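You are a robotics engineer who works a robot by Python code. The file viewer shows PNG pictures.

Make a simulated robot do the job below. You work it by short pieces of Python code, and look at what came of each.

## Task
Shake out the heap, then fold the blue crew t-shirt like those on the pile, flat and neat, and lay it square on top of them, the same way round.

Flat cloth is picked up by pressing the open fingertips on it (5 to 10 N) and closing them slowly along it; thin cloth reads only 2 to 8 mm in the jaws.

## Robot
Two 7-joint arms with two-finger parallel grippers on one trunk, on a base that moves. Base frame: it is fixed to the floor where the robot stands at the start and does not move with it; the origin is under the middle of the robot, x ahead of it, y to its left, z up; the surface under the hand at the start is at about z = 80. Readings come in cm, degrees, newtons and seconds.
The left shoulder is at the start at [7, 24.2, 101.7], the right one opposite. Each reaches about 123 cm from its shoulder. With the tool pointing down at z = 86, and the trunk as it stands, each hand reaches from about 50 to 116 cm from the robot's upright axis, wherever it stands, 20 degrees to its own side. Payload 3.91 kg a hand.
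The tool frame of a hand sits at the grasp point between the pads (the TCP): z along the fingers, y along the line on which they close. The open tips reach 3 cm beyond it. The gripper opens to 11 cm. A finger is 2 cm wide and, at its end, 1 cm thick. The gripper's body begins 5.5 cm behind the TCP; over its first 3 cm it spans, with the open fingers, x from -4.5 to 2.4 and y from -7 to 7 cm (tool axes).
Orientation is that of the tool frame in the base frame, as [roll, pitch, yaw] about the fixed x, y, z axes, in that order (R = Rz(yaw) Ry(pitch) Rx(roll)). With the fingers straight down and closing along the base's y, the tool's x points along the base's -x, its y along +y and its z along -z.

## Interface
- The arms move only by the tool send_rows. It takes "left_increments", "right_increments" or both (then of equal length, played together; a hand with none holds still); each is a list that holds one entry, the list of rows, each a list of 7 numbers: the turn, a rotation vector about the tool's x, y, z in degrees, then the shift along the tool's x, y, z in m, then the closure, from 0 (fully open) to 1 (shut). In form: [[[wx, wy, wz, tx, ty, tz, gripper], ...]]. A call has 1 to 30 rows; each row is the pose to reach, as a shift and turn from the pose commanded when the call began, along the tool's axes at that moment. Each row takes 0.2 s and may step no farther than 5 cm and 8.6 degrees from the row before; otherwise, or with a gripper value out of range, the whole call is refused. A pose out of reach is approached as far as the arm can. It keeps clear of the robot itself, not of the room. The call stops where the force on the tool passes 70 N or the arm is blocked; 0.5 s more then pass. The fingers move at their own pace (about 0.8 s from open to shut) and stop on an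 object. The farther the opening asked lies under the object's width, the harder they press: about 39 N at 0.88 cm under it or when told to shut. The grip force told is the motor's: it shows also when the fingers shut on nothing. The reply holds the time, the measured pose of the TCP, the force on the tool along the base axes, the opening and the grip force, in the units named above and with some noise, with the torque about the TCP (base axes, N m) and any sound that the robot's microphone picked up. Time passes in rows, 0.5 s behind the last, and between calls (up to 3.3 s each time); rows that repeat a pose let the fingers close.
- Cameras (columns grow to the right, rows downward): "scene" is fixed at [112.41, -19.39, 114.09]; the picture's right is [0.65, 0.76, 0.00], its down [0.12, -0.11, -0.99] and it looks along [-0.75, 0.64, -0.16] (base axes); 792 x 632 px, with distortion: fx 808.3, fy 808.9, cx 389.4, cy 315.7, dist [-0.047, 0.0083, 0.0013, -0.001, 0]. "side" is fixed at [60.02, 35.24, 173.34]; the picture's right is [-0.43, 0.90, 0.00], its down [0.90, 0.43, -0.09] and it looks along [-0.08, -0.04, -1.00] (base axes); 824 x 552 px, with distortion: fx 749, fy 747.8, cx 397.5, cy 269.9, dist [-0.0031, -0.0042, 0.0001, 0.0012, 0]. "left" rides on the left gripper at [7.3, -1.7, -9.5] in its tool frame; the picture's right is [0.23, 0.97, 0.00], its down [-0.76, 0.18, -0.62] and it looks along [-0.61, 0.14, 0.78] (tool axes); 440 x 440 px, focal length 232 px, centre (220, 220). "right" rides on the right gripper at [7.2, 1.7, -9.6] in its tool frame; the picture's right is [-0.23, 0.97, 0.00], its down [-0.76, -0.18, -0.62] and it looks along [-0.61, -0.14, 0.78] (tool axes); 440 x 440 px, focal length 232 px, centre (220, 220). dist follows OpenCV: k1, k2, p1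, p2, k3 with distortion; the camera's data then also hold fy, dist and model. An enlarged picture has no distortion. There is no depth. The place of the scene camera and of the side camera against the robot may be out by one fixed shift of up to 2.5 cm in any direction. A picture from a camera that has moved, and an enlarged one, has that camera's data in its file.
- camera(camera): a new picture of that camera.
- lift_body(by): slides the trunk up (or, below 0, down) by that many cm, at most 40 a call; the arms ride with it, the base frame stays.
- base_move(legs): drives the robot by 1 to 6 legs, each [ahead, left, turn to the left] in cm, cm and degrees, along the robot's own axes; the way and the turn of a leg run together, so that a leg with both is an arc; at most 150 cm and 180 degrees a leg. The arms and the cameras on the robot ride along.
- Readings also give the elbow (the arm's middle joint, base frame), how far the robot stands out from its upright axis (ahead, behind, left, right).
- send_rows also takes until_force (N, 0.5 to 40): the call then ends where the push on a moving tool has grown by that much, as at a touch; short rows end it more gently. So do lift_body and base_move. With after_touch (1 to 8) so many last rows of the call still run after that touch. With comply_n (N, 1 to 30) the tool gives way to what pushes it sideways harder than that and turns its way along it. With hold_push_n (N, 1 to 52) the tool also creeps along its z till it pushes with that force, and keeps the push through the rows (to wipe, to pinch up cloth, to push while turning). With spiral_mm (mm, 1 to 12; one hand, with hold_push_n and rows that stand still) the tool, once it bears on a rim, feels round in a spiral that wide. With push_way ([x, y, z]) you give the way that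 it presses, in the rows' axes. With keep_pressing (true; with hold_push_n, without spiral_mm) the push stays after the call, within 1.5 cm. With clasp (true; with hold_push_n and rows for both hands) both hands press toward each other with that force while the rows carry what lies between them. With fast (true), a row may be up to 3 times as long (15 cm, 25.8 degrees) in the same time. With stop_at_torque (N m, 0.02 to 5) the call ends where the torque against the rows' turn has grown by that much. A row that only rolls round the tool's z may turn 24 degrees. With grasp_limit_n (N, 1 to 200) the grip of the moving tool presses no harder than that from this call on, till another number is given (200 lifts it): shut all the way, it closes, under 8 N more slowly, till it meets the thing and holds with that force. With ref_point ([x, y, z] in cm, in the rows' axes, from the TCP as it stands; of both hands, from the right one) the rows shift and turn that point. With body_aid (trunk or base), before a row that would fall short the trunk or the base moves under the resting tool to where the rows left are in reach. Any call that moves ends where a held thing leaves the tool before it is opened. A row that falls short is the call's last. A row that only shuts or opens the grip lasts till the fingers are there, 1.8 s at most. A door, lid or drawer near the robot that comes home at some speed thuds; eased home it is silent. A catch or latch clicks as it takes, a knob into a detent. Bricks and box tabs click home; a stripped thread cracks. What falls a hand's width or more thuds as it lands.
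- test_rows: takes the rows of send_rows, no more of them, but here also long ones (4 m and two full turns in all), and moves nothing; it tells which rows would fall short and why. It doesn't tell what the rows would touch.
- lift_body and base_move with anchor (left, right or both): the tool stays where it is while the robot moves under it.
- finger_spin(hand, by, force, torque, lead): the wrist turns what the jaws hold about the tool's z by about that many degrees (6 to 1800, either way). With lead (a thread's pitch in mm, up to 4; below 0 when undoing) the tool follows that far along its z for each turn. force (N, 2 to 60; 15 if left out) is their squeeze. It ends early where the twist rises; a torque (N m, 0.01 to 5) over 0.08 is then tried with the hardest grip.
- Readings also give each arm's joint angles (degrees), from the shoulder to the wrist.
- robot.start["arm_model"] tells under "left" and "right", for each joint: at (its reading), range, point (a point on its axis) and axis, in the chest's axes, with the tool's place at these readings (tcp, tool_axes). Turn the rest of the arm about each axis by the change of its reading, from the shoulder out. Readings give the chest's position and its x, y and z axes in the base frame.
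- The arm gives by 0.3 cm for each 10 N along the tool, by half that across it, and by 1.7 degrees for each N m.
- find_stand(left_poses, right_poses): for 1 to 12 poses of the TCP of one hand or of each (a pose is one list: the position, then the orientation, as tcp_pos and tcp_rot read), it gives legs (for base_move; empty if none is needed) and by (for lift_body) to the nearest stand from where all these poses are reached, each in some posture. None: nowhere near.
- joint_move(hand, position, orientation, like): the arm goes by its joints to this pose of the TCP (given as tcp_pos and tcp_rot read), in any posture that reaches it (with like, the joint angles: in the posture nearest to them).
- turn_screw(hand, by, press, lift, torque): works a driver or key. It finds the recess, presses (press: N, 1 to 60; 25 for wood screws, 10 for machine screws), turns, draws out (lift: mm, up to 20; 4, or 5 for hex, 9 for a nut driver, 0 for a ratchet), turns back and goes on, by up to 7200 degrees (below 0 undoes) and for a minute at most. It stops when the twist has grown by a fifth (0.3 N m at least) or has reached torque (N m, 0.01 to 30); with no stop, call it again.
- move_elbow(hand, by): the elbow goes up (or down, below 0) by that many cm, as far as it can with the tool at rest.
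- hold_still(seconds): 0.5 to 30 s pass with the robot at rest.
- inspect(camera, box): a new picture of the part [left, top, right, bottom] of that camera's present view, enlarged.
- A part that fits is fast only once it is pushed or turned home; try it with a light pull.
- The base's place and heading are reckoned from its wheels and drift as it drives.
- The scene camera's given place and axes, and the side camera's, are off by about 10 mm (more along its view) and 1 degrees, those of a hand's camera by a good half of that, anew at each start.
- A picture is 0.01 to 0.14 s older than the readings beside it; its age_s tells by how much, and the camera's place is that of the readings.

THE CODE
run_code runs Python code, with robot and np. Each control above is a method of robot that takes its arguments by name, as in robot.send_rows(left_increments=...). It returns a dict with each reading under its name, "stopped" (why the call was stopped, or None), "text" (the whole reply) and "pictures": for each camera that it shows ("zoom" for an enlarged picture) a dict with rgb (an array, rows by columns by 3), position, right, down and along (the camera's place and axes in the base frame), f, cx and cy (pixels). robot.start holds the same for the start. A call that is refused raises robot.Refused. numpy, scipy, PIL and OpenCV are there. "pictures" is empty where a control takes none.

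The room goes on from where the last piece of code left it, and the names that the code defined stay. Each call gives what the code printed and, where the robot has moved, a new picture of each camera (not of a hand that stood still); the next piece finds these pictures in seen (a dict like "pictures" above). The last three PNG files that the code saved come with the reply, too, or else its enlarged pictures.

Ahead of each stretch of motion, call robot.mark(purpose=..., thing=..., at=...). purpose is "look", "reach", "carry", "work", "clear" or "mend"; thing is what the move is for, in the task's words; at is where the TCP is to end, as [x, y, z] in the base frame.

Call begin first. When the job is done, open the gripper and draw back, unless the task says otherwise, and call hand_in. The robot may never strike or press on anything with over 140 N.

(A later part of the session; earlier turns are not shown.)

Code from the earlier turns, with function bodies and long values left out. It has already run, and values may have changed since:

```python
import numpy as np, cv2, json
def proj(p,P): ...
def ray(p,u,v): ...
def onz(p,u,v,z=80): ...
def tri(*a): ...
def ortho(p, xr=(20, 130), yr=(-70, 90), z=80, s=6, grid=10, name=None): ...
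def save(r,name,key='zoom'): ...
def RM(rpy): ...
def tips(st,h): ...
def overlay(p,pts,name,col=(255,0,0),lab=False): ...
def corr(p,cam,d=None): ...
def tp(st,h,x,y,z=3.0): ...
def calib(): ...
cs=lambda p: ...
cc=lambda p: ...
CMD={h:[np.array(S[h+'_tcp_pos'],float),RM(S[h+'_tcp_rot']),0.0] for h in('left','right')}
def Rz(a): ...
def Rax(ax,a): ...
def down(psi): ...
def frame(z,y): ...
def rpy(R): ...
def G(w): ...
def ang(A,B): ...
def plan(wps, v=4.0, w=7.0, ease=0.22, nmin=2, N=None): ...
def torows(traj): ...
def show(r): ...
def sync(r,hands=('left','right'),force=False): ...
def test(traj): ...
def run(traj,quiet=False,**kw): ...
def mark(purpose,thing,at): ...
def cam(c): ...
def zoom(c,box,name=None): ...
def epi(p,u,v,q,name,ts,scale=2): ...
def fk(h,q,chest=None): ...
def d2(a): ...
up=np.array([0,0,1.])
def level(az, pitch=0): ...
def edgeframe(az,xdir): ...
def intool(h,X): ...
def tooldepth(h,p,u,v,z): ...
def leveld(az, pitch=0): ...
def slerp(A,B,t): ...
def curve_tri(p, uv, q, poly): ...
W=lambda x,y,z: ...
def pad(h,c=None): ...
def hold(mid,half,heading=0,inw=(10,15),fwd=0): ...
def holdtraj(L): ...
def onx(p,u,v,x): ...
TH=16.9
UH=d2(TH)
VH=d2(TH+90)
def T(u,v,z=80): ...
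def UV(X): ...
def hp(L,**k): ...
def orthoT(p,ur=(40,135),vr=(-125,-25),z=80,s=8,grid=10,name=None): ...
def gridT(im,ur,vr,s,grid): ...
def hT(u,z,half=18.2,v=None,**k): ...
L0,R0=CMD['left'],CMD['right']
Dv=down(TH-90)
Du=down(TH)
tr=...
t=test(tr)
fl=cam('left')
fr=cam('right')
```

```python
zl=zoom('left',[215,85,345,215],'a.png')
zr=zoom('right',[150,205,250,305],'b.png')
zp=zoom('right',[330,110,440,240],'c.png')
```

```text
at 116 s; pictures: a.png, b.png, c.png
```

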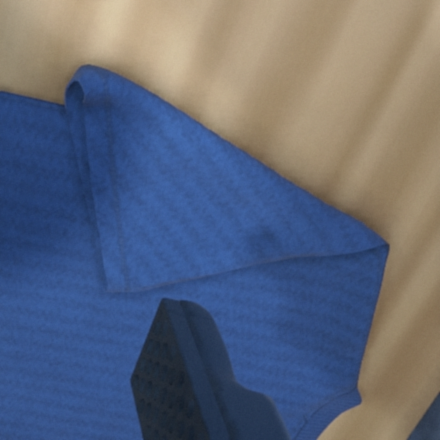

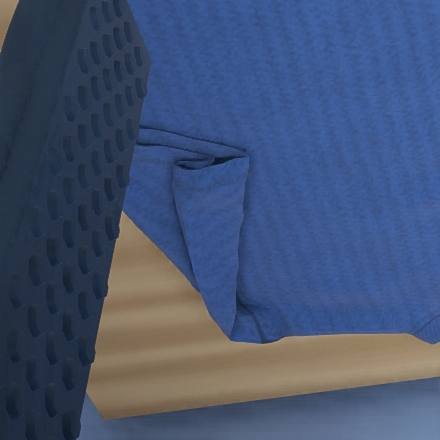

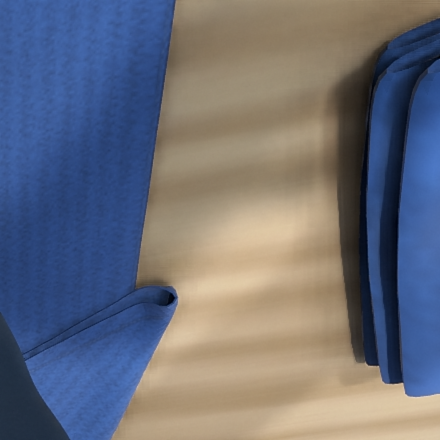

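```python
def P2(p,u,v,z=80.6): return UV(onz(p,u,v,z))[:2]
C=P2(zl,108,291,81);Sx=P2(zl,388,246,81);Fx=P2(zl,85,66,81);print('C',C,'S',Sx,'F',Fx,'armpit',P2(zl,66,105),'neckL',P2(zl,359,403),'mid fold',P2(zl,240,152,81))
print('F tri',UV(tri((zl,80,70),(zp,176,295))[0]),tri((zl,80,70),(zp,176,295))[1],'armpit',UV(tri((zl,66,105),(zp,135,290))[0]))
print('neckR',P2(zr,430,343),'shoulderR',P2(zr,232,341,81.5),'cuffR',P2(zr,173,165,82),P2(zr,249,155,81.3))
zh=zoom('left',[10,50,110,150],'a.png');zh2=zoom('right',[70,40,170,140],'b.png')
zn=zoom('right',[190,230,310,310],'c.png')
for u,v in[(374,0),(366,60),(358,130),(351,194)]: print('left edge',P2(fr,u,v,80.4))
for u,v in[(94,74),(120,128),(156,196)]: print('right edge',P2(fr,u,v,80.4))
```

```text
C [ 96.64 -63.02] S [114.33 -55.42] F [ 90.93 -49.24] armpit [ 90.45 -51.71] neckL [119.16 -68.08] mid fold [101.91 -51.83]
F tri [ 90.67 -49.37  82.36] [np.float64(0.19100354461075658), np.float64(0.1910035446107667)] armpit [ 90.52 -51.7   81.14]
neckR [120.98 -81.92] shoulderR [116.07 -96.74] cuffR [ 96.5 -95.3] [ 97.37 -90.43]
left edge [ 54.15 -52.05]
left edge [ 62.08 -52.02]
left edge [ 74.55 -51.7 ]
left edge [ 90.79 -51.2 ]
right edge [  53.35 -100.01]
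right edge [  63.15 -100.01]
right edge [ 80.47 -99.22]
at 116 s; pictures: a.png, b.png, c.png
```

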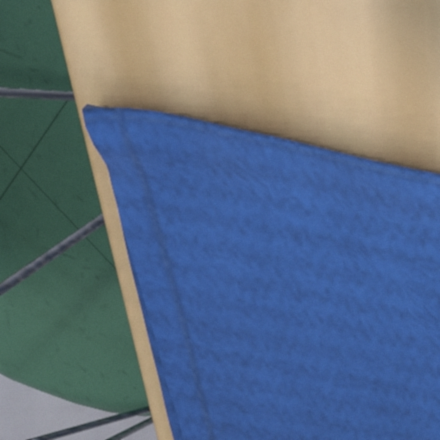

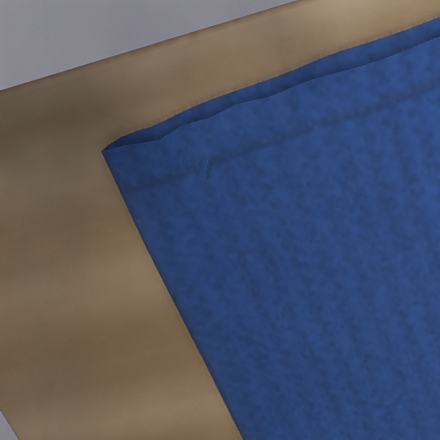

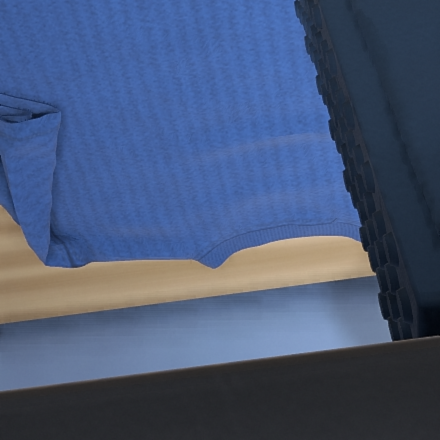

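```python
ax=(Sx-C)/np.linalg.norm(Sx-C);cf=np.array([-ax[1],ax[0]])
gs=C+3.0*cf+3.0*ax;psi_s=TH+np.degrees(np.arctan2(ax[1],ax[0]))-90;print(gs,psi_s)
gh=np.array([53.5,-55.0])
mark('reach','blue crew t-shirt (left cuff and hem corner)',T(*gs,83))
tr=plan({'left':[(T(gs[0]-1,gs[1]+1.5,101),down(psi_s),G(3.4)),(T(*gs,90),down(psi_s),G(3.4))],
         'right':[(T(gh[0]+0.5,gh[1]-2,101),Du,G(3.2)),(T(*gh,90),Du,G(3.2))]},v=4)
t=test(tr);assert 'every row' in t['text']
r=run(tr)
fl=cam('left');fr=cam('right')
orthoT(fl,ur=(85,118),vr=(-75,-42),s=22,grid=5,z=81,name='a.png');orthoT(fr,ur=(44,70),vr=(-70,-42),s=24,grid=5,z=80.5,name='b.png')
```

```text
[ 98.22 -59.08] -49.85057958581058
14 rows: every row is in reach
t 119.3 stopped: None
  left [111.18, -28.17, 89.69] [-179.6, -0.1, 129.9] F [0.0, -0.3, -0.1] w 3.55 gf 0.0 q [106.7, 27.6, -122.3, 79.9, 109.8, -69.5, -22.8] el [66.7, -10.2, 126.0]
  right [67.18, -37.17, 89.86] [180.0, -0.1, -162.9] F [-0.1, 0.5, -0.1] w 3.35 gf 0.0 q [118.0, -0.9, -116.7, 118.7, -75.2, 54.7, -71.8] el [86.9, -73.7, 137.6]
at 119 s; pictures: scene, right, left, side, a.png, b.png
```

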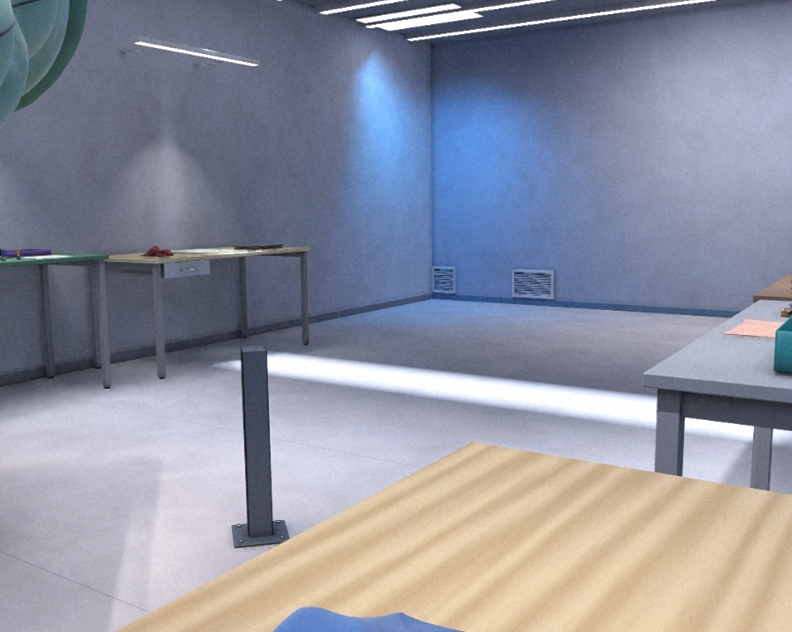

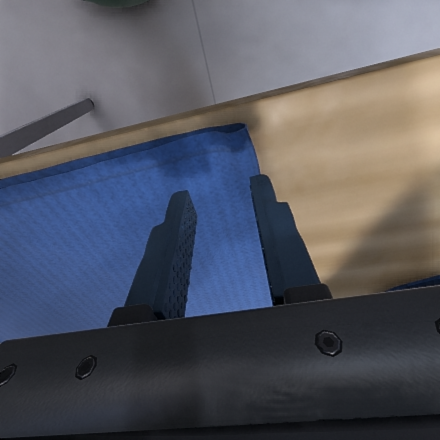

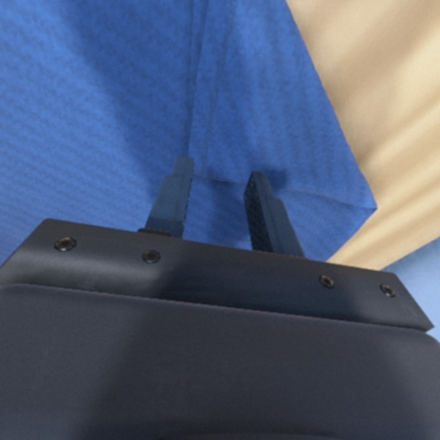

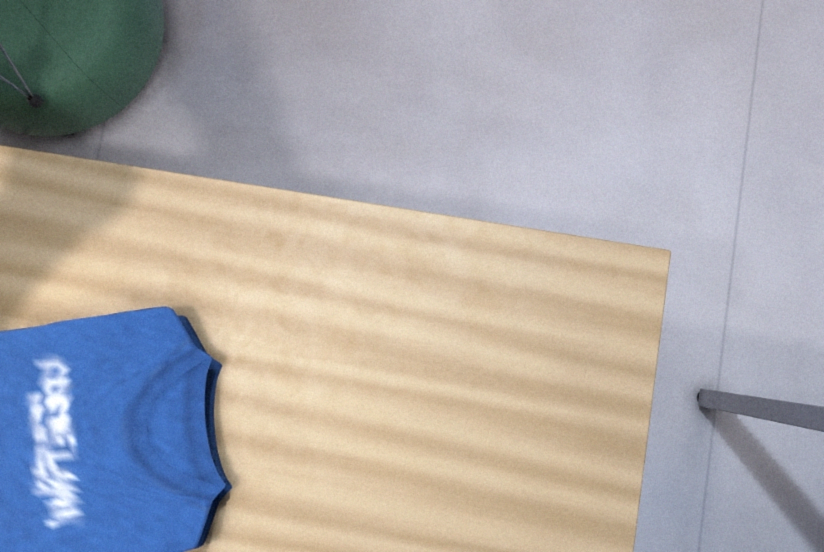

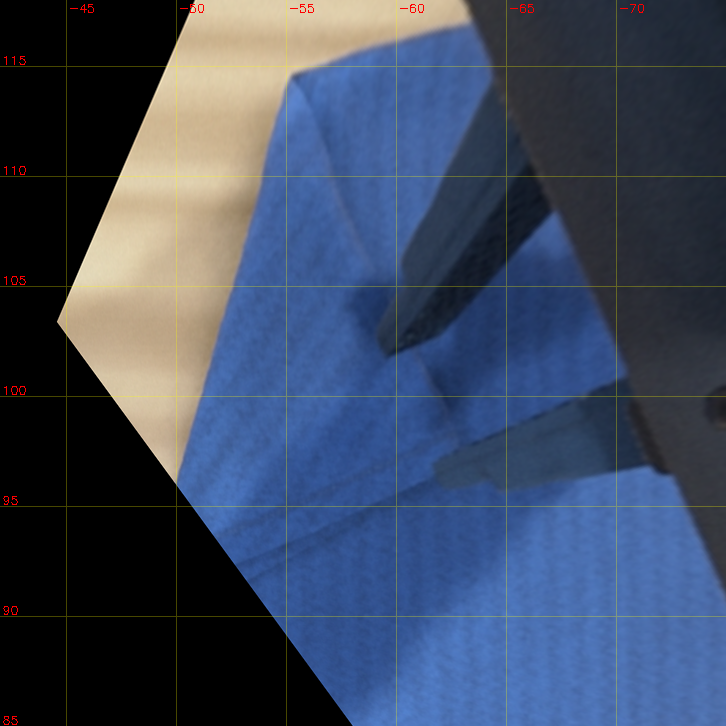

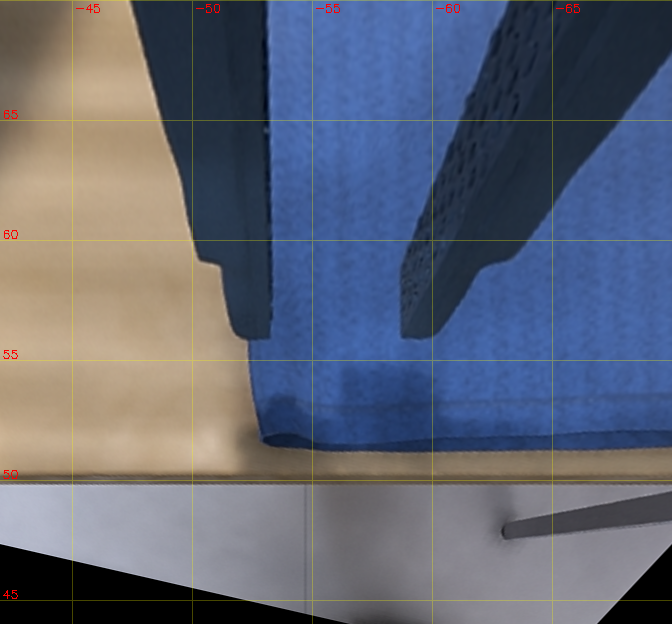

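```python
gh=np.array([53.8,-55.0]);gs=np.array([98.3,-59.1])
tr=plan({'left':[(T(*gs,85),down(psi_s),G(3.4))],'right':[(T(*gh,84.0),Du,G(3.2))]},v=2.2)
r=run(tr)
def press(h,n,rows=5):
    p,R,g=CMD[h]
    r=robot.send_rows(**torows({h:[(p,R,g)]*rows}),hold_push_n=n);sync(r,hands=(h,),force=True);show(r);return r
r=press('right',6);print(r['text'][-400:])
```

```text
t 120.5 stopped: None
  left [111.27, -28.12, 84.77] [-179.5, -0.2, 129.8] F [-0.4, 0.0, 0.6] w 3.55 gf 0.0 q [103.7, 27.0, -123.2, 78.9, 108.4, -66.9, -22.7] el [67.59, -10.4, 123.4]
  right [67.53, -37.09, 83.88] [180.0, -0.1, -162.9] F [-0.2, 0.2, -0.1] w 3.35 gf 0.0 q [114.0, -3.1, -120.7, 117.4, -80.6, 51.9, -69.4] el [87.7, -71.4, 133.9]
t 121.8 stopped: None
  left [111.21, -28.14, 84.73] [-179.5, -0.1, 129.9] F [0.2, -0.3, 0.1] w 3.55 gf 0.2 q [103.6, 27.0, -123.2, 78.9, 108.3, -66.8, -22.7] el [67.59, -10.4, 123.4]
  right [67.52, -37.04, 83.24] [-179.9, -0.2, -162.9] F [-0.1, -0.3, 6.9] w 3.14 gf 0.0 q [113.5, -3.4, -121.1, 117.0, -81.0, 51.8, -69.3] el [87.8, -71.1, 133.3]
13.5, -3.4, -121.1, 117.0, -81.0, 51.8, -69.3]
right_elbow: [87.8, -71.1, 133.3]
right joints allow a turn about the tool's z of: [170.0, -100.0]
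trunk travel left (down, up): [-58.2, 35.8]
robot x, y, heading: [28.18, -70.66, 17.2]
stands out: [99.0, 27.0, 56.0, 31.0]
chest position: [28.97, -70.15, 113.6]
chest axes: [[0.956, 0.2932, -0.0104], [-0.2933, 0.956, -0.0025], [0.0092, 0.0055, 0.9999]]
at 122 s; pictures: scene, right, left, side
```

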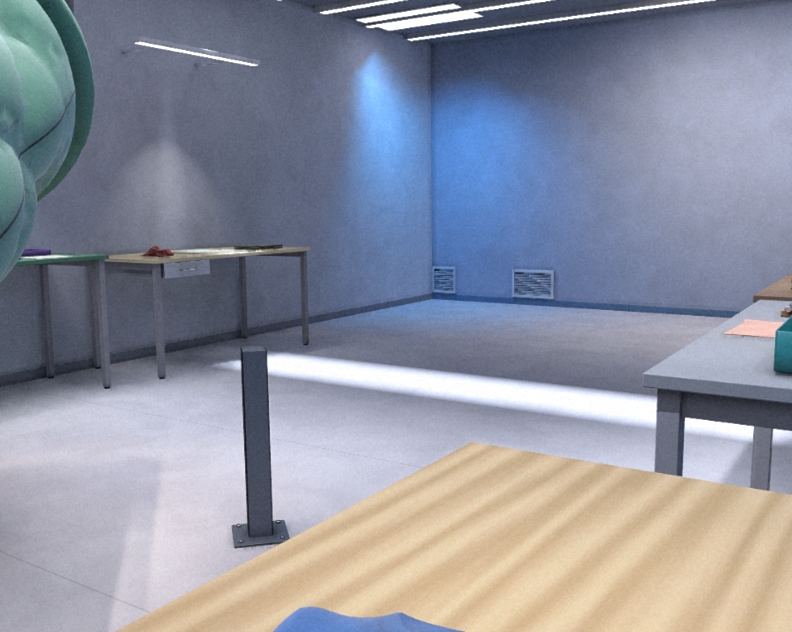

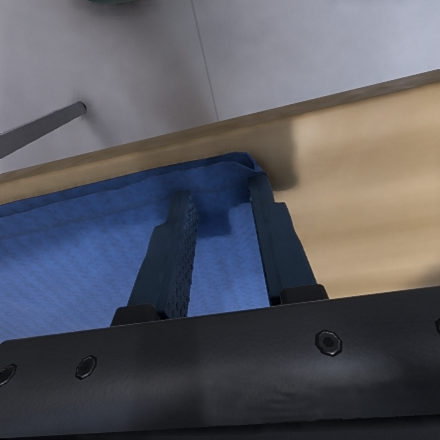

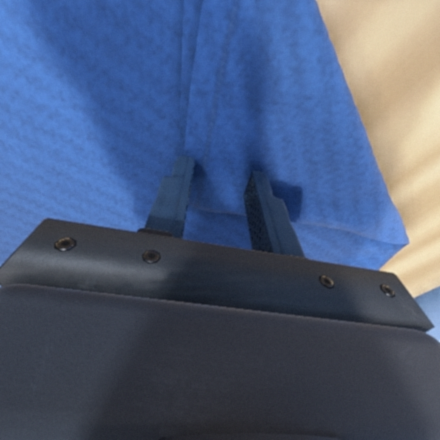

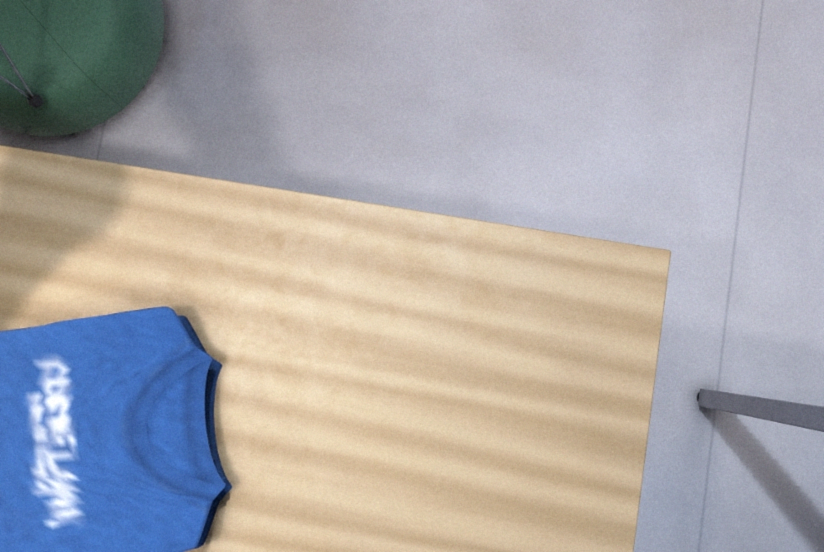

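```python
def pinch(h,n,shift=0.0,rows=7):
    p,R,g=CMD[h]
    L=[(p+R[:,1]*shift*k/rows,R,g+(1-g)*k/rows) for k in range(1,rows+1)];L+=[L[-1]]*2
    r=robot.send_rows(**torows({h:L}),hold_push_n=n);CMD[h][2]=1.0;sync(r,hands=(h,),force=True);show(r);return r
r=pinch('right',6,shift=-1.2)
a=zoom('right',[150,110,300,260],'a.png')
```

```text
t 124.0 stopped: None
  left [111.21, -28.14, 84.72] [-179.5, -0.1, 129.9] F [0.1, -0.2, 0.1] w 3.55 gf 0.0 q [103.6, 27.0, -123.2, 78.9, 108.3, -66.8, -22.7] el [67.59, -10.4, 123.4]
  right [67.84, -38.17, 83.25] [-179.9, -0.1, -162.8] F [-1.7, 1.5, 8.0] w 0.29 gf 6.4 q [113.7, -2.3, -121.5, 118.3, -81.7, 51.6, -69.1] el [88.1, -72.11, 133.6]
at 124 s; pictures: scene, right, side, a.png
```

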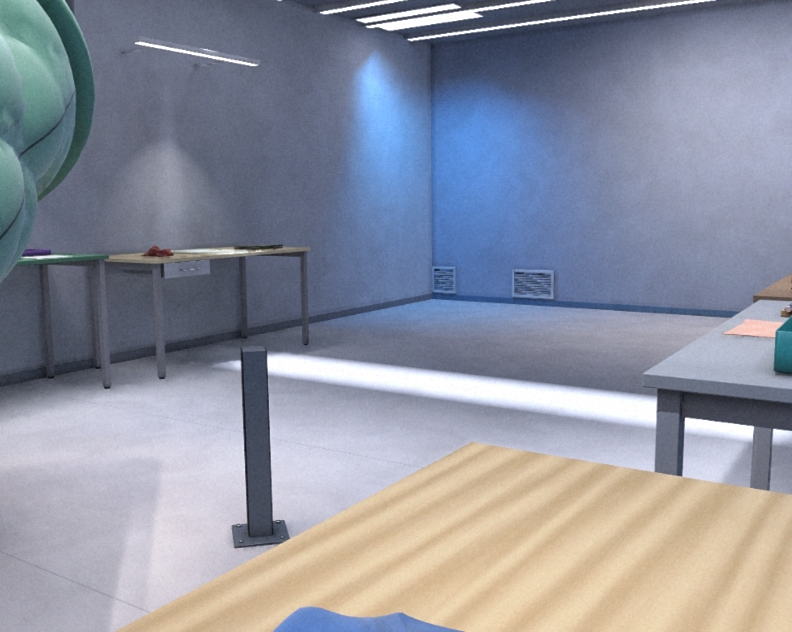

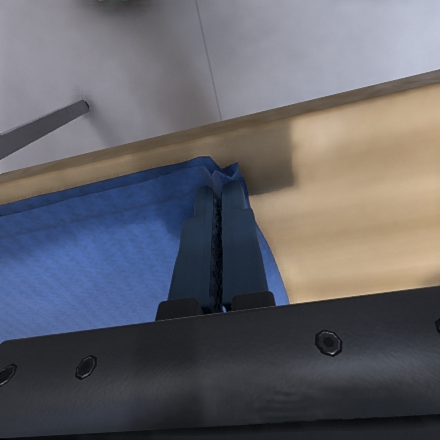

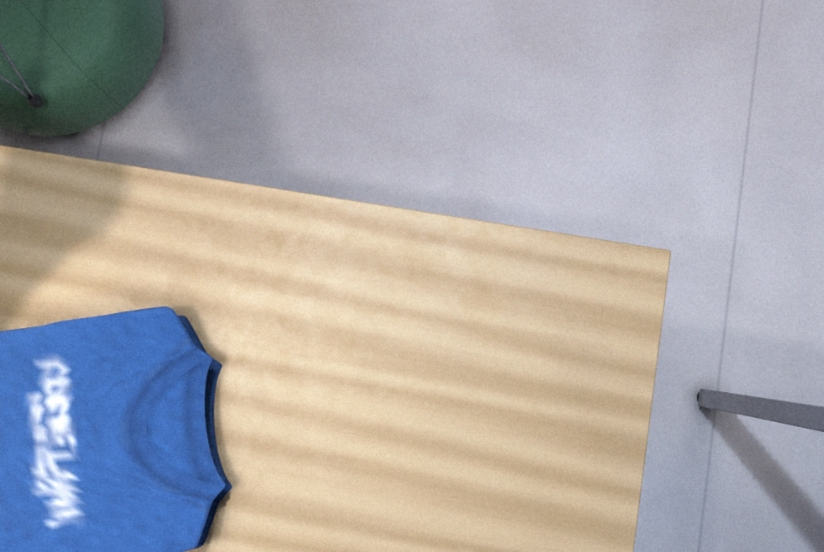

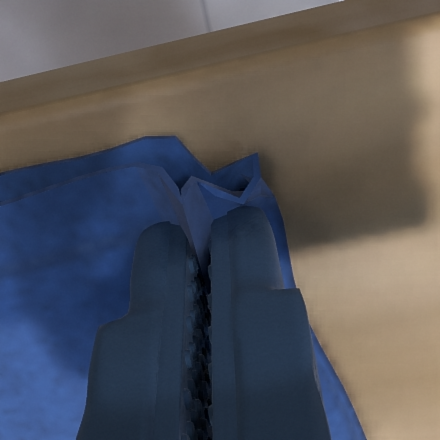

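```python
r=press('left',4,rows=9)
r=pinch('left',4,shift=1.2)
a=zoom('left',[130,90,310,270],'a.png')
```

```text
t 126.3 stopped: None
  left [111.22, -28.14, 83.51] [-179.8, 0.0, 129.8] F [-0.3, -0.6, 3.8] w 3.42 gf 0.0 q [102.7, 27.0, -123.1, 78.7, 107.5, -66.0, -22.4] el [67.8, -10.4, 122.6]
  right [67.84, -38.18, 83.25] [-179.8, -0.1, -162.8] F [-1.3, 1.7, 6.6] w 0.28 gf 6.8 q [113.7, -2.3, -121.5, 118.2, -81.7, 51.6, -69.2] el [88.1, -72.1, 133.5]
t 128.6 stopped: None
  left [112.13, -27.4, 83.51] [-179.6, 0.2, 130.2] F [-1.3, -0.9, 3.9] w 0.28 gf 39.0 q [101.9, 26.7, -122.4, 76.7, 107.8, -66.6, -23.6] el [68.1, -10.6, 122.0]
  right [67.84, -38.18, 83.26] [-179.8, -0.1, -162.8] F [-1.3, 1.5, 6.3] w 0.28 gf 6.3 q [113.7, -2.3, -121.5, 118.2, -81.6, 51.6, -69.2] el [88.1, -72.1, 133.5]
at 129 s; pictures: scene, left, side, a.png
```

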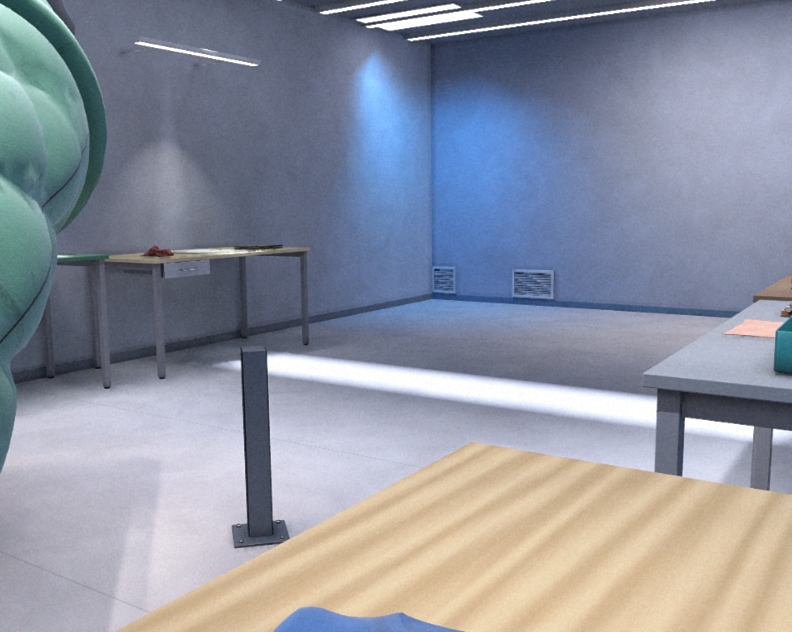

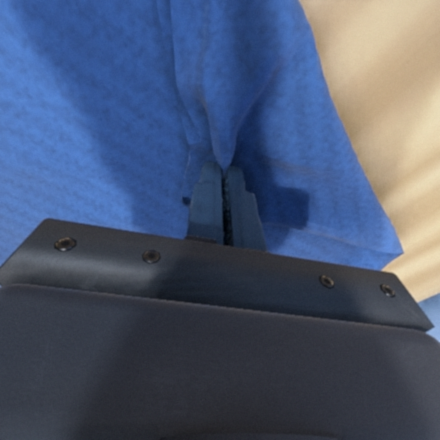

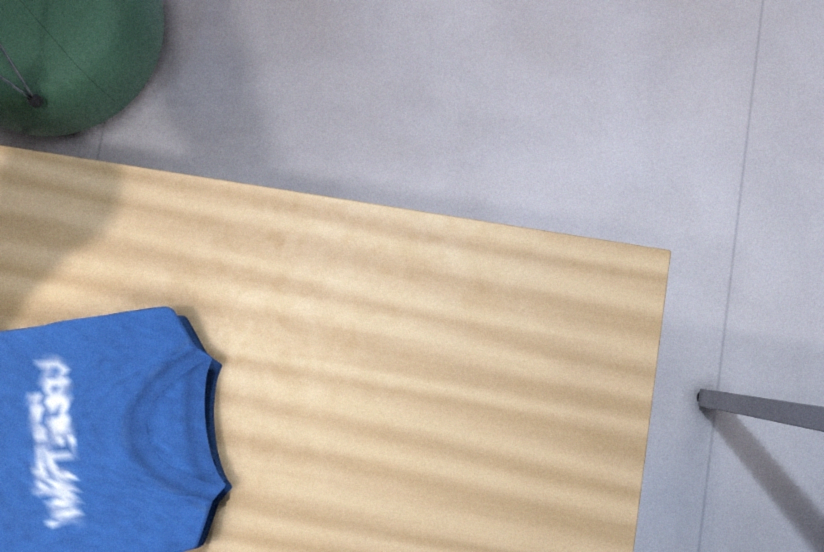

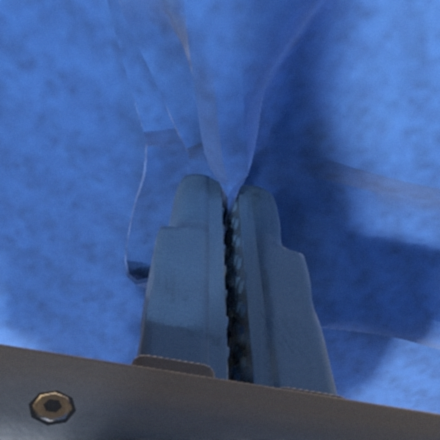

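```python
gL=UV(CMD['left'][0]);gR=UV(CMD['right'][0]);print(gL,gR)
mark('work','fold the blue crew t-shirt (first side)',T(102,-81,84))
tr=plan({'left':[(T(gL[0]+0.3,gL[1]+0.3,89.5),down(psi_s),1)],'right':[(T(gR[0],gR[1]-1.0,86.8),Du,1)]},v=2)
r=run(tr)
a=zoom('left',[100,50,360,310],'a.png');b=zoom('right',[100,70,340,310],'b.png')
```

```text
[ 99.32 -58.81  83.51] [ 53.81 -56.24  83.25]
t 129.8 stopped: None
  left [112.34, -27.03, 89.32] [-179.9, -0.3, 130.3] F [0.1, -0.1, -0.5] w 0.28 gf 38.8 q [105.7, 27.3, -121.7, 77.4, 109.4, -70.2, -23.9] el [67.1, -10.4, 125.2]
  right [68.17, -39.2, 86.63] [180.0, 0.3, -163.3] F [0.1, 0.3, -0.4] w 0.28 gf 5.9 q [116.1, 0.0, -119.6, 120.2, -79.7, 53.0, -69.6] el [88.0, -74.4, 135.8]
at 130 s; pictures: scene, right, left, side, a.png, b.png
```

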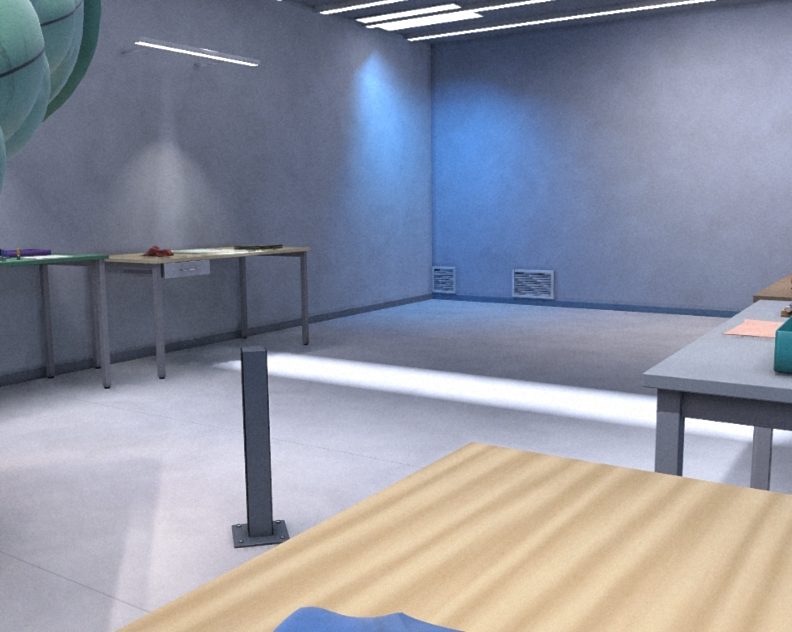

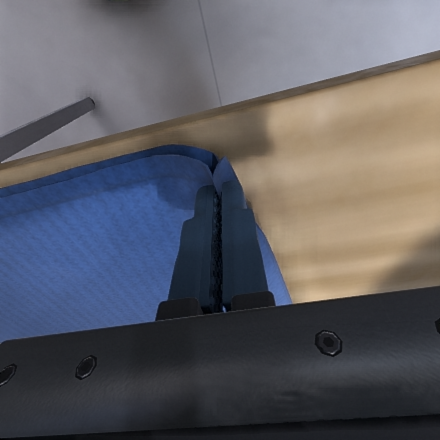

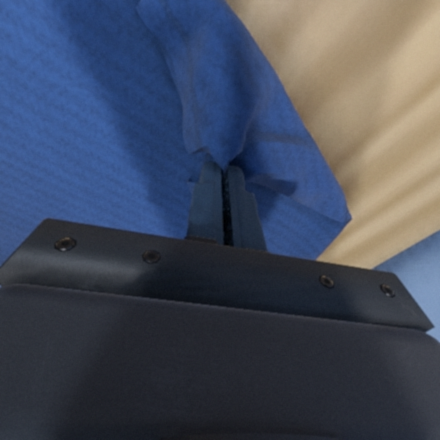

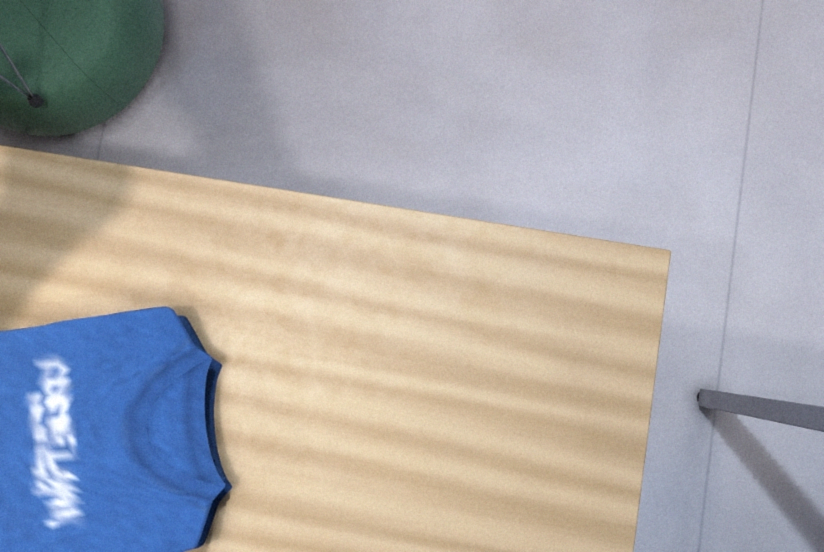

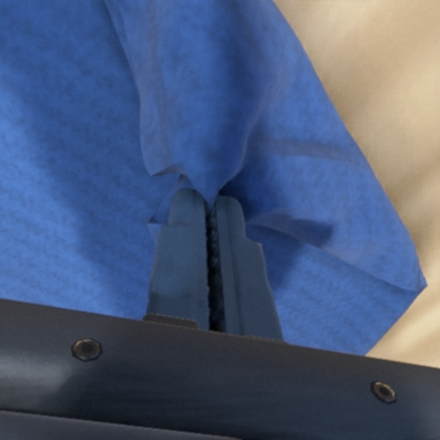

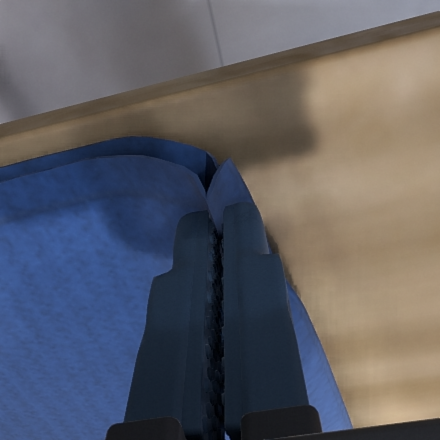

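```python
def tipT(u,v,z,R,g=1): return (T(u,v,z)-3*R[:,2],R,g)
def tl(a,R=None): return Rax(UH,a)@(Du if R is None else R)
tr=plan({'left':[tipT(102.3,-60.5,95.5,down(psi_s+12)),tipT(103.4,-71.5,92,down(psi_s+24)),tipT(104,-76.8,86,down(psi_s+30)),tipT(104.1,-78.1,82.2,down(psi_s+31.4))],
         'right':[tipT(53.8,-61.0,85.5,tl(8)),tipT(53.8,-65.3,84.9,tl(22)),tipT(53.9,-67.2,83.2,tl(32)),tipT(54,-67.9,82.0,tl(35))]},v=2.4,w=6)
t=test(tr);assert 'every row' in t['text']
r=run(tr)
fl=cam('left');fr=cam('right')
orthoT(fl,ur=(75,125),vr=(-95,-45),s=15,grid=5,z=81,name='a.png');orthoT(fr,ur=(44,104),vr=(-90,-40),s=13,grid=5,z=81,name='b.png')
```

```text
19 rows: every row is in reach
t 134.8 stopped: None
  left [122.32, -44.42, 84.94] [179.7, -0.2, 161.3] F [-0.3, -0.5, 0.2] w 0.26 gf 39.0 q [99.7, 7.6, -121.7, 59.3, 114.3, -69.6, 8.9] el [77.5, -26.0, 120.8]
  right [71.94, -50.96, 84.25] [145.1, 0.3, -163.4] F [-0.3, 0.0, -0.1] w 0.28 gf 6.0 q [105.0, 29.3, -124.0, 135.9, -119.5, 30.1, -60.7] el [94.2, -100.7, 124.2]
at 135 s; pictures: scene, right, left, side, a.png, b.png
```

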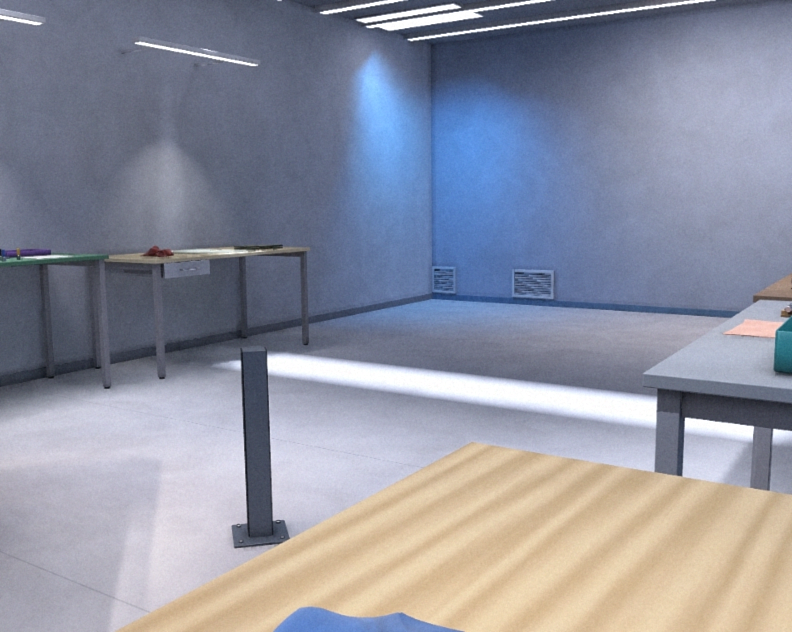

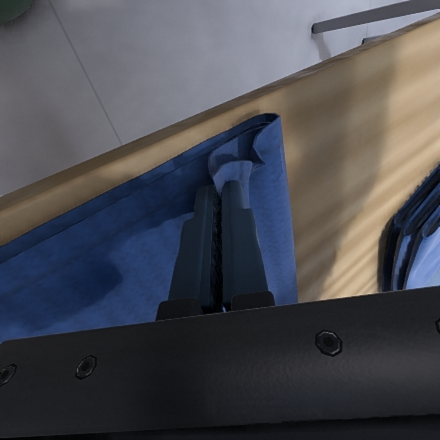

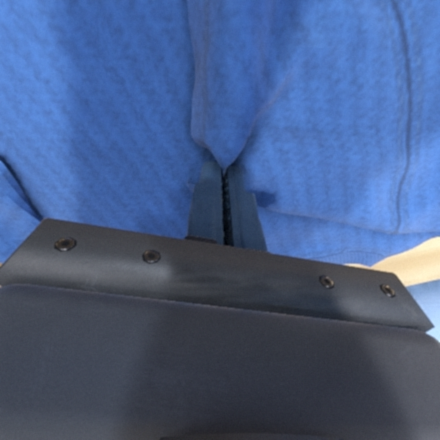

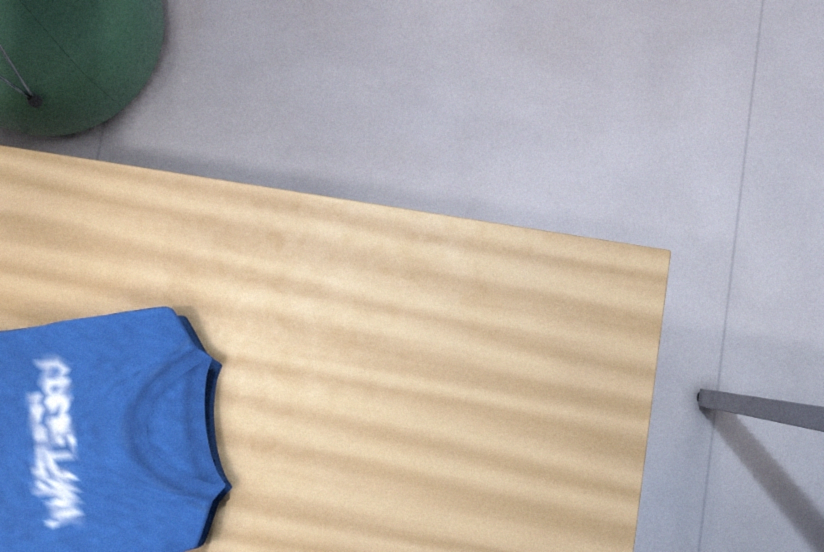

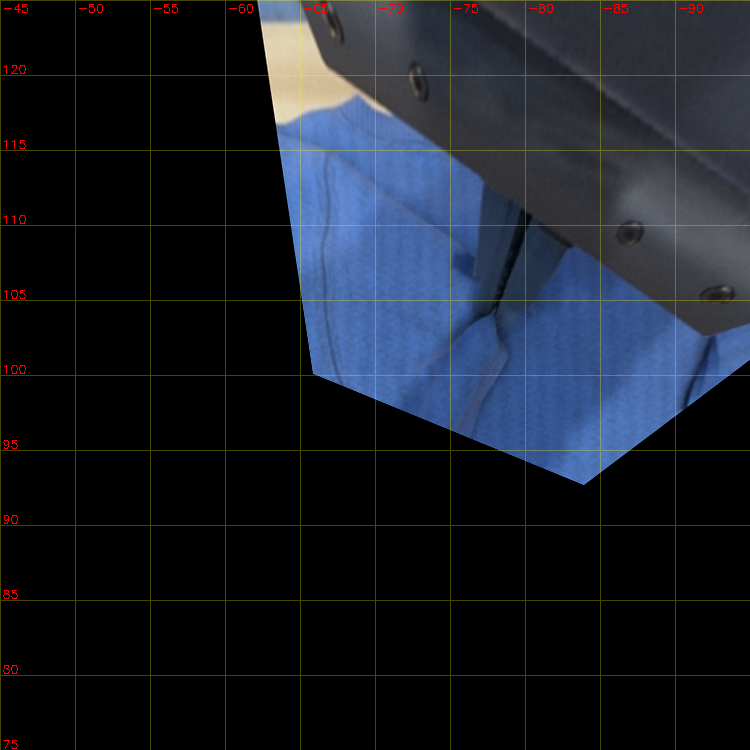

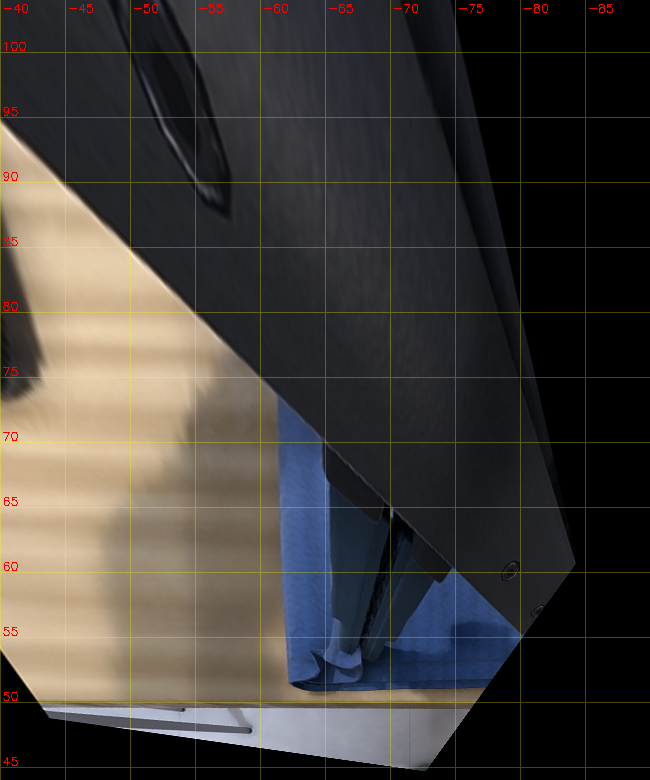

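```python
RLs=CMD['left'][1];pl=CMD['left'][0]
mark('clear','blue crew t-shirt',T(90,-103,112))
tr={'left':[(pl-RLs[:,1]*s+up*z,RLs,G(w)) for s,z,w in[(0.3,0,1.2),(0.8,0,2.2),(1.3,0.1,3.2),(1.7,0.3,3.2),(2.2,1.0,3.2)]],
    'right':[tipT(54,v,z,tl(35),G(w)) for v,z,w in[(-68.1,82.1,1.2),(-68.7,82.3,2.0),(-69.6,82.4,2.2),(-71,82.5,2.2),(-72.5,83,2.2)]]}
r=run(tr,quiet=True)
tr=plan({'left':[(T(102,-79,96),down(psi_s+31),G(3.2)),(T(82,-66,116),down(0),G(3.2)),(T(58,-78,118),Du,G(3.2))],
         'right':[(T(56,-80,95),tl(22),G(3)),(T(72,-101,110),Du,G(3)),(T(90,-99,106),Du,G(3))]},v=4)
t=test(tr);assert 'every row' in t['text']
mark('reach','blue crew t-shirt (right cuff and hem corner)',T(99,-93,84))
r=run(tr)
fl=cam('left');fr=cam('right')
orthoT(fl,ur=(45,128),vr=(-112,-50),s=10,grid=5,z=81,name='a.png');orthoT(fr,ur=(80,125),vr=(-112,-62),s=16,grid=5,z=81.2,name='b.png')
```

```text
24 rows: every row is in reach
t 142.9 stopped: None
  left [78.13, -57.79, 117.65] [179.5, 0.1, -163.3] F [0.0, -0.1, 0.4] w 3.23 gf 0.1 q [143.3, 24.5, -115.9, 123.1, 132.0, -68.7, 78.6] el [52.0, -17.8, 153.2]
  right [114.85, -68.68, 105.96] [179.8, 0.4, -163.0] F [-0.1, 0.2, -0.4] w 3.12 gf 0.1 q [120.6, 39.5, -121.2, 94.0, -67.8, 78.0, -134.1] el [88.0, -111.1, 134.2]
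at 143 s; pictures: scene, right, left, side, a.png, b.png
```

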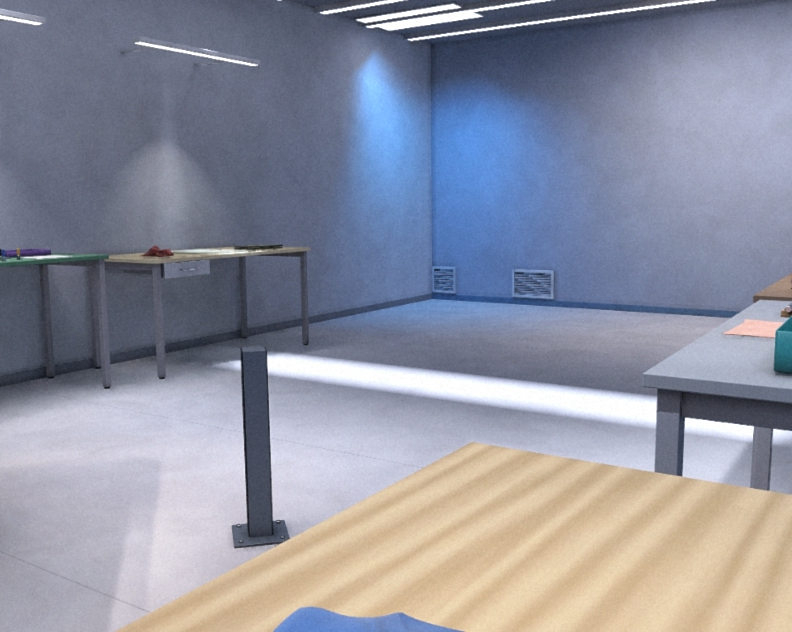

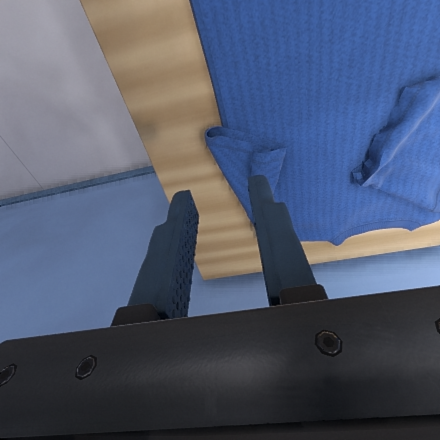

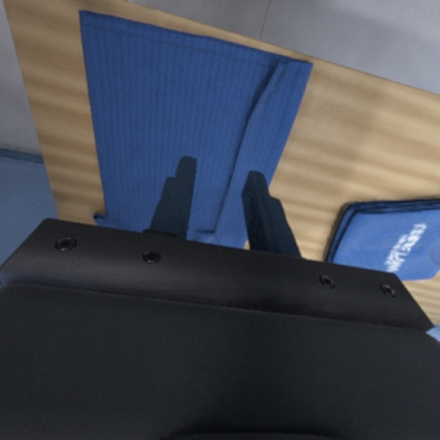

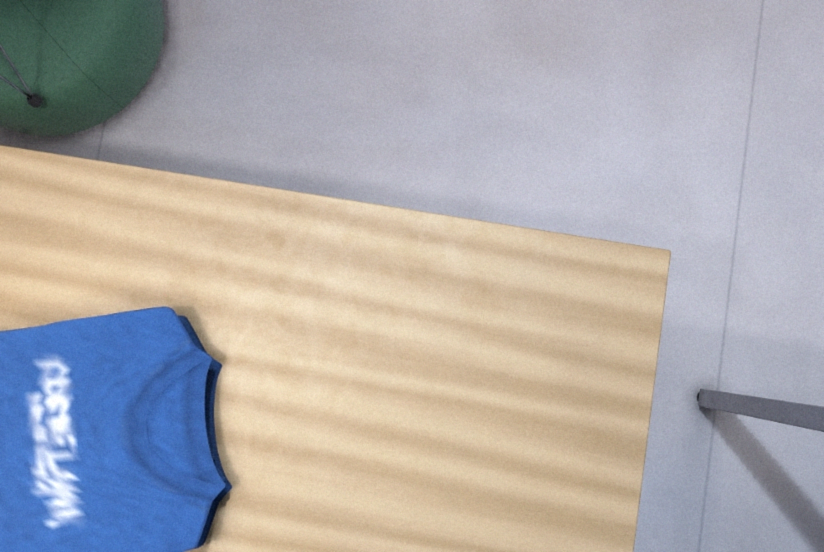

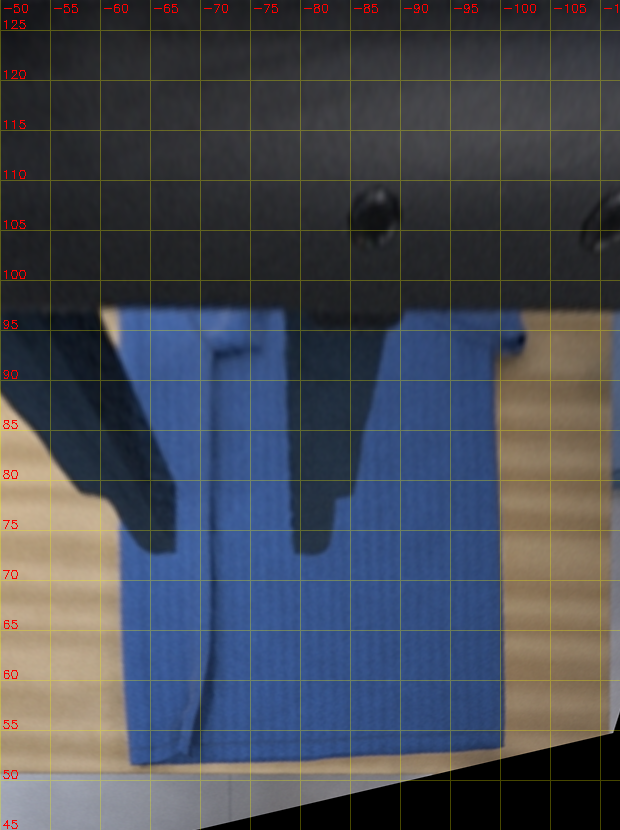

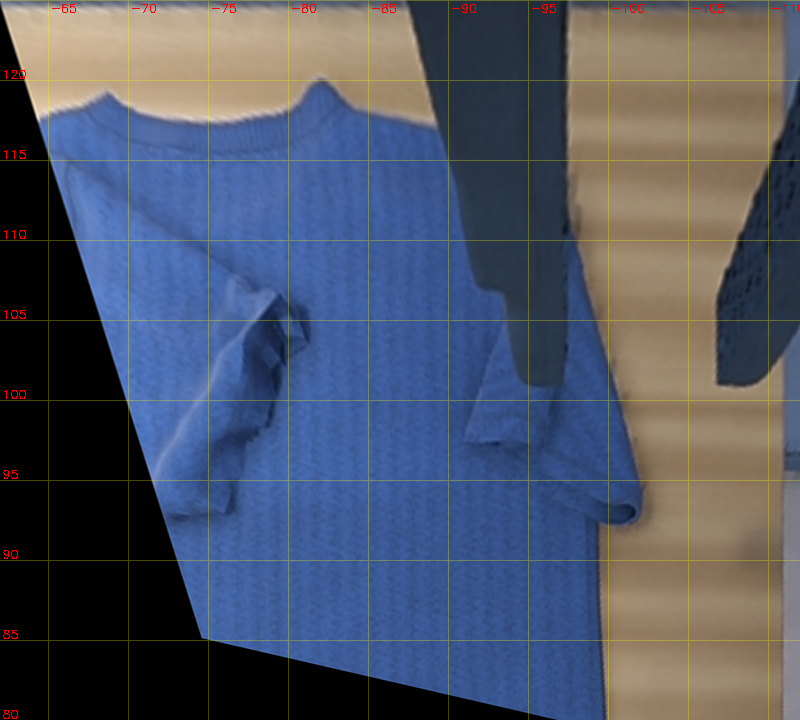

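```python
za=zoom('right',[330,70,440,200],'a.png')
zb=zoom('left',[235,40,335,140],'b.png')
zc=zoom('right',[195,105,305,215],'c.png')
```

```text
at 143 s; pictures: a.png, b.png, c.png
```

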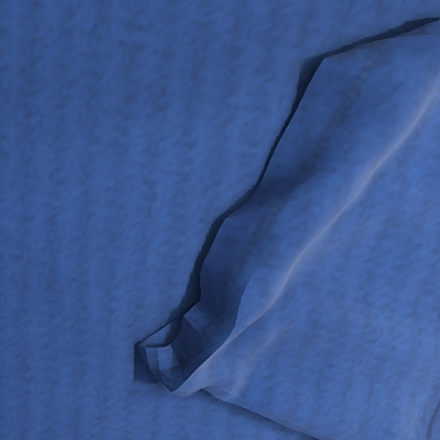

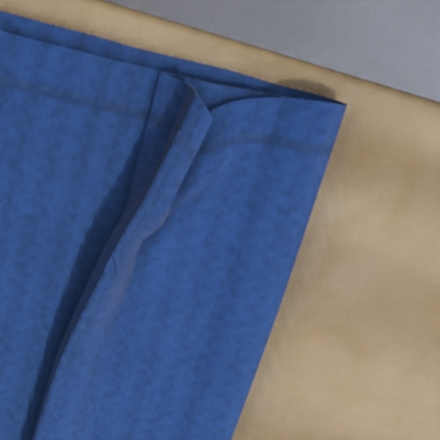

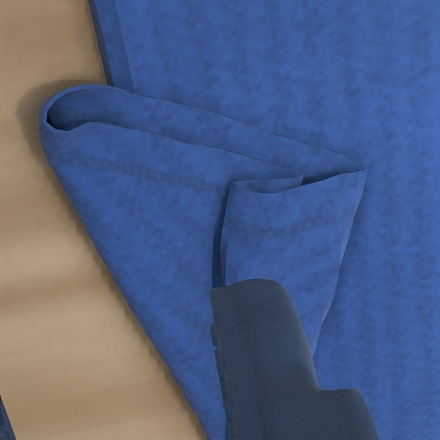

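```python
print('cuff',[P2(za,u,v,81.2) for u,v in[(135,360),(215,220),(310,60)]],'crest',[P2(za,u,v,82.5) for u,v in[(185,390),(300,260),(430,95)]])
print('hem',[P2(zb,u,v,z) for u,v,z in[(345,103,81),(160,72,81),(190,88,82.3),(212,118,82.3),(145,240,82),(25,439,81.2)]])
print('R sleeve',[P2(zc,u,v,z) for u,v,z in[(367,170,81.4),(302,177,81.4),(230,183,81.8),(226,270,81.8),(340,270,81.4),(40,115,81.5),(110,88,80.6)]])
mark('work','smooth the folded side',T(100,-80,84))
tr=plan({'left':[tipT(55,-66,92,Du),tipT(54.3,-64.8,82.3,Du)],'right':[tipT(100,-81,91,Du),tipT(100.8,-79.0,81.8,Du)]},v=3.8)
t=test(tr);assert 'every row' in t['text']
r=run(tr)
a=zoom('left',[120,80,320,280],'a.png');b=zoom('right',[120,80,320,280],'b.png')
```

```text
cuff [array([104.53, -81.3 ]), array([ 98.46, -78.79]), array([ 92.99, -76.39])] crest [array([105.83, -79.51]), array([100.39, -75.8 ]), array([ 94.8 , -72.66])]
hem [array([ 51.56, -62.94]), array([ 52.23, -70.22]), array([ 52.41, -69.23]), array([ 53.09, -68.07]), array([ 57.57, -69.  ]), array([ 66.68, -71.31])]
R sleeve [array([ 97.41, -90.86]), array([ 97.14, -93.18]), array([ 96.59, -95.78]), array([ 99.98, -96.41]), array([101.2 , -92.08]), array([  92.8 , -101.84]), array([ 92.74, -99.32])]
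13 rows: every row is in reach
t 146.7 stopped: None
  left [70.82, -46.04, 85.05] [179.5, 0.1, -163.4] F [0.0, -0.1, -0.5] w 0.0 gf 29.0 q [111.4, 37.9, -126.1, 139.3, 83.4, -63.5, 97.4] el [58.9, -3.7, 127.8]
  right [119.49, -46.37, 84.72] [-179.8, 0.2, -163.0] F [-0.3, 0.2, -0.1] w 0.0 gf 27.7 q [101.5, 15.5, -121.6, 70.2, -69.3, 67.5, -132.2] el [95.1, -87.5, 122.3]
at 147 s; pictures: scene, right, left, side, a.png, b.png
```

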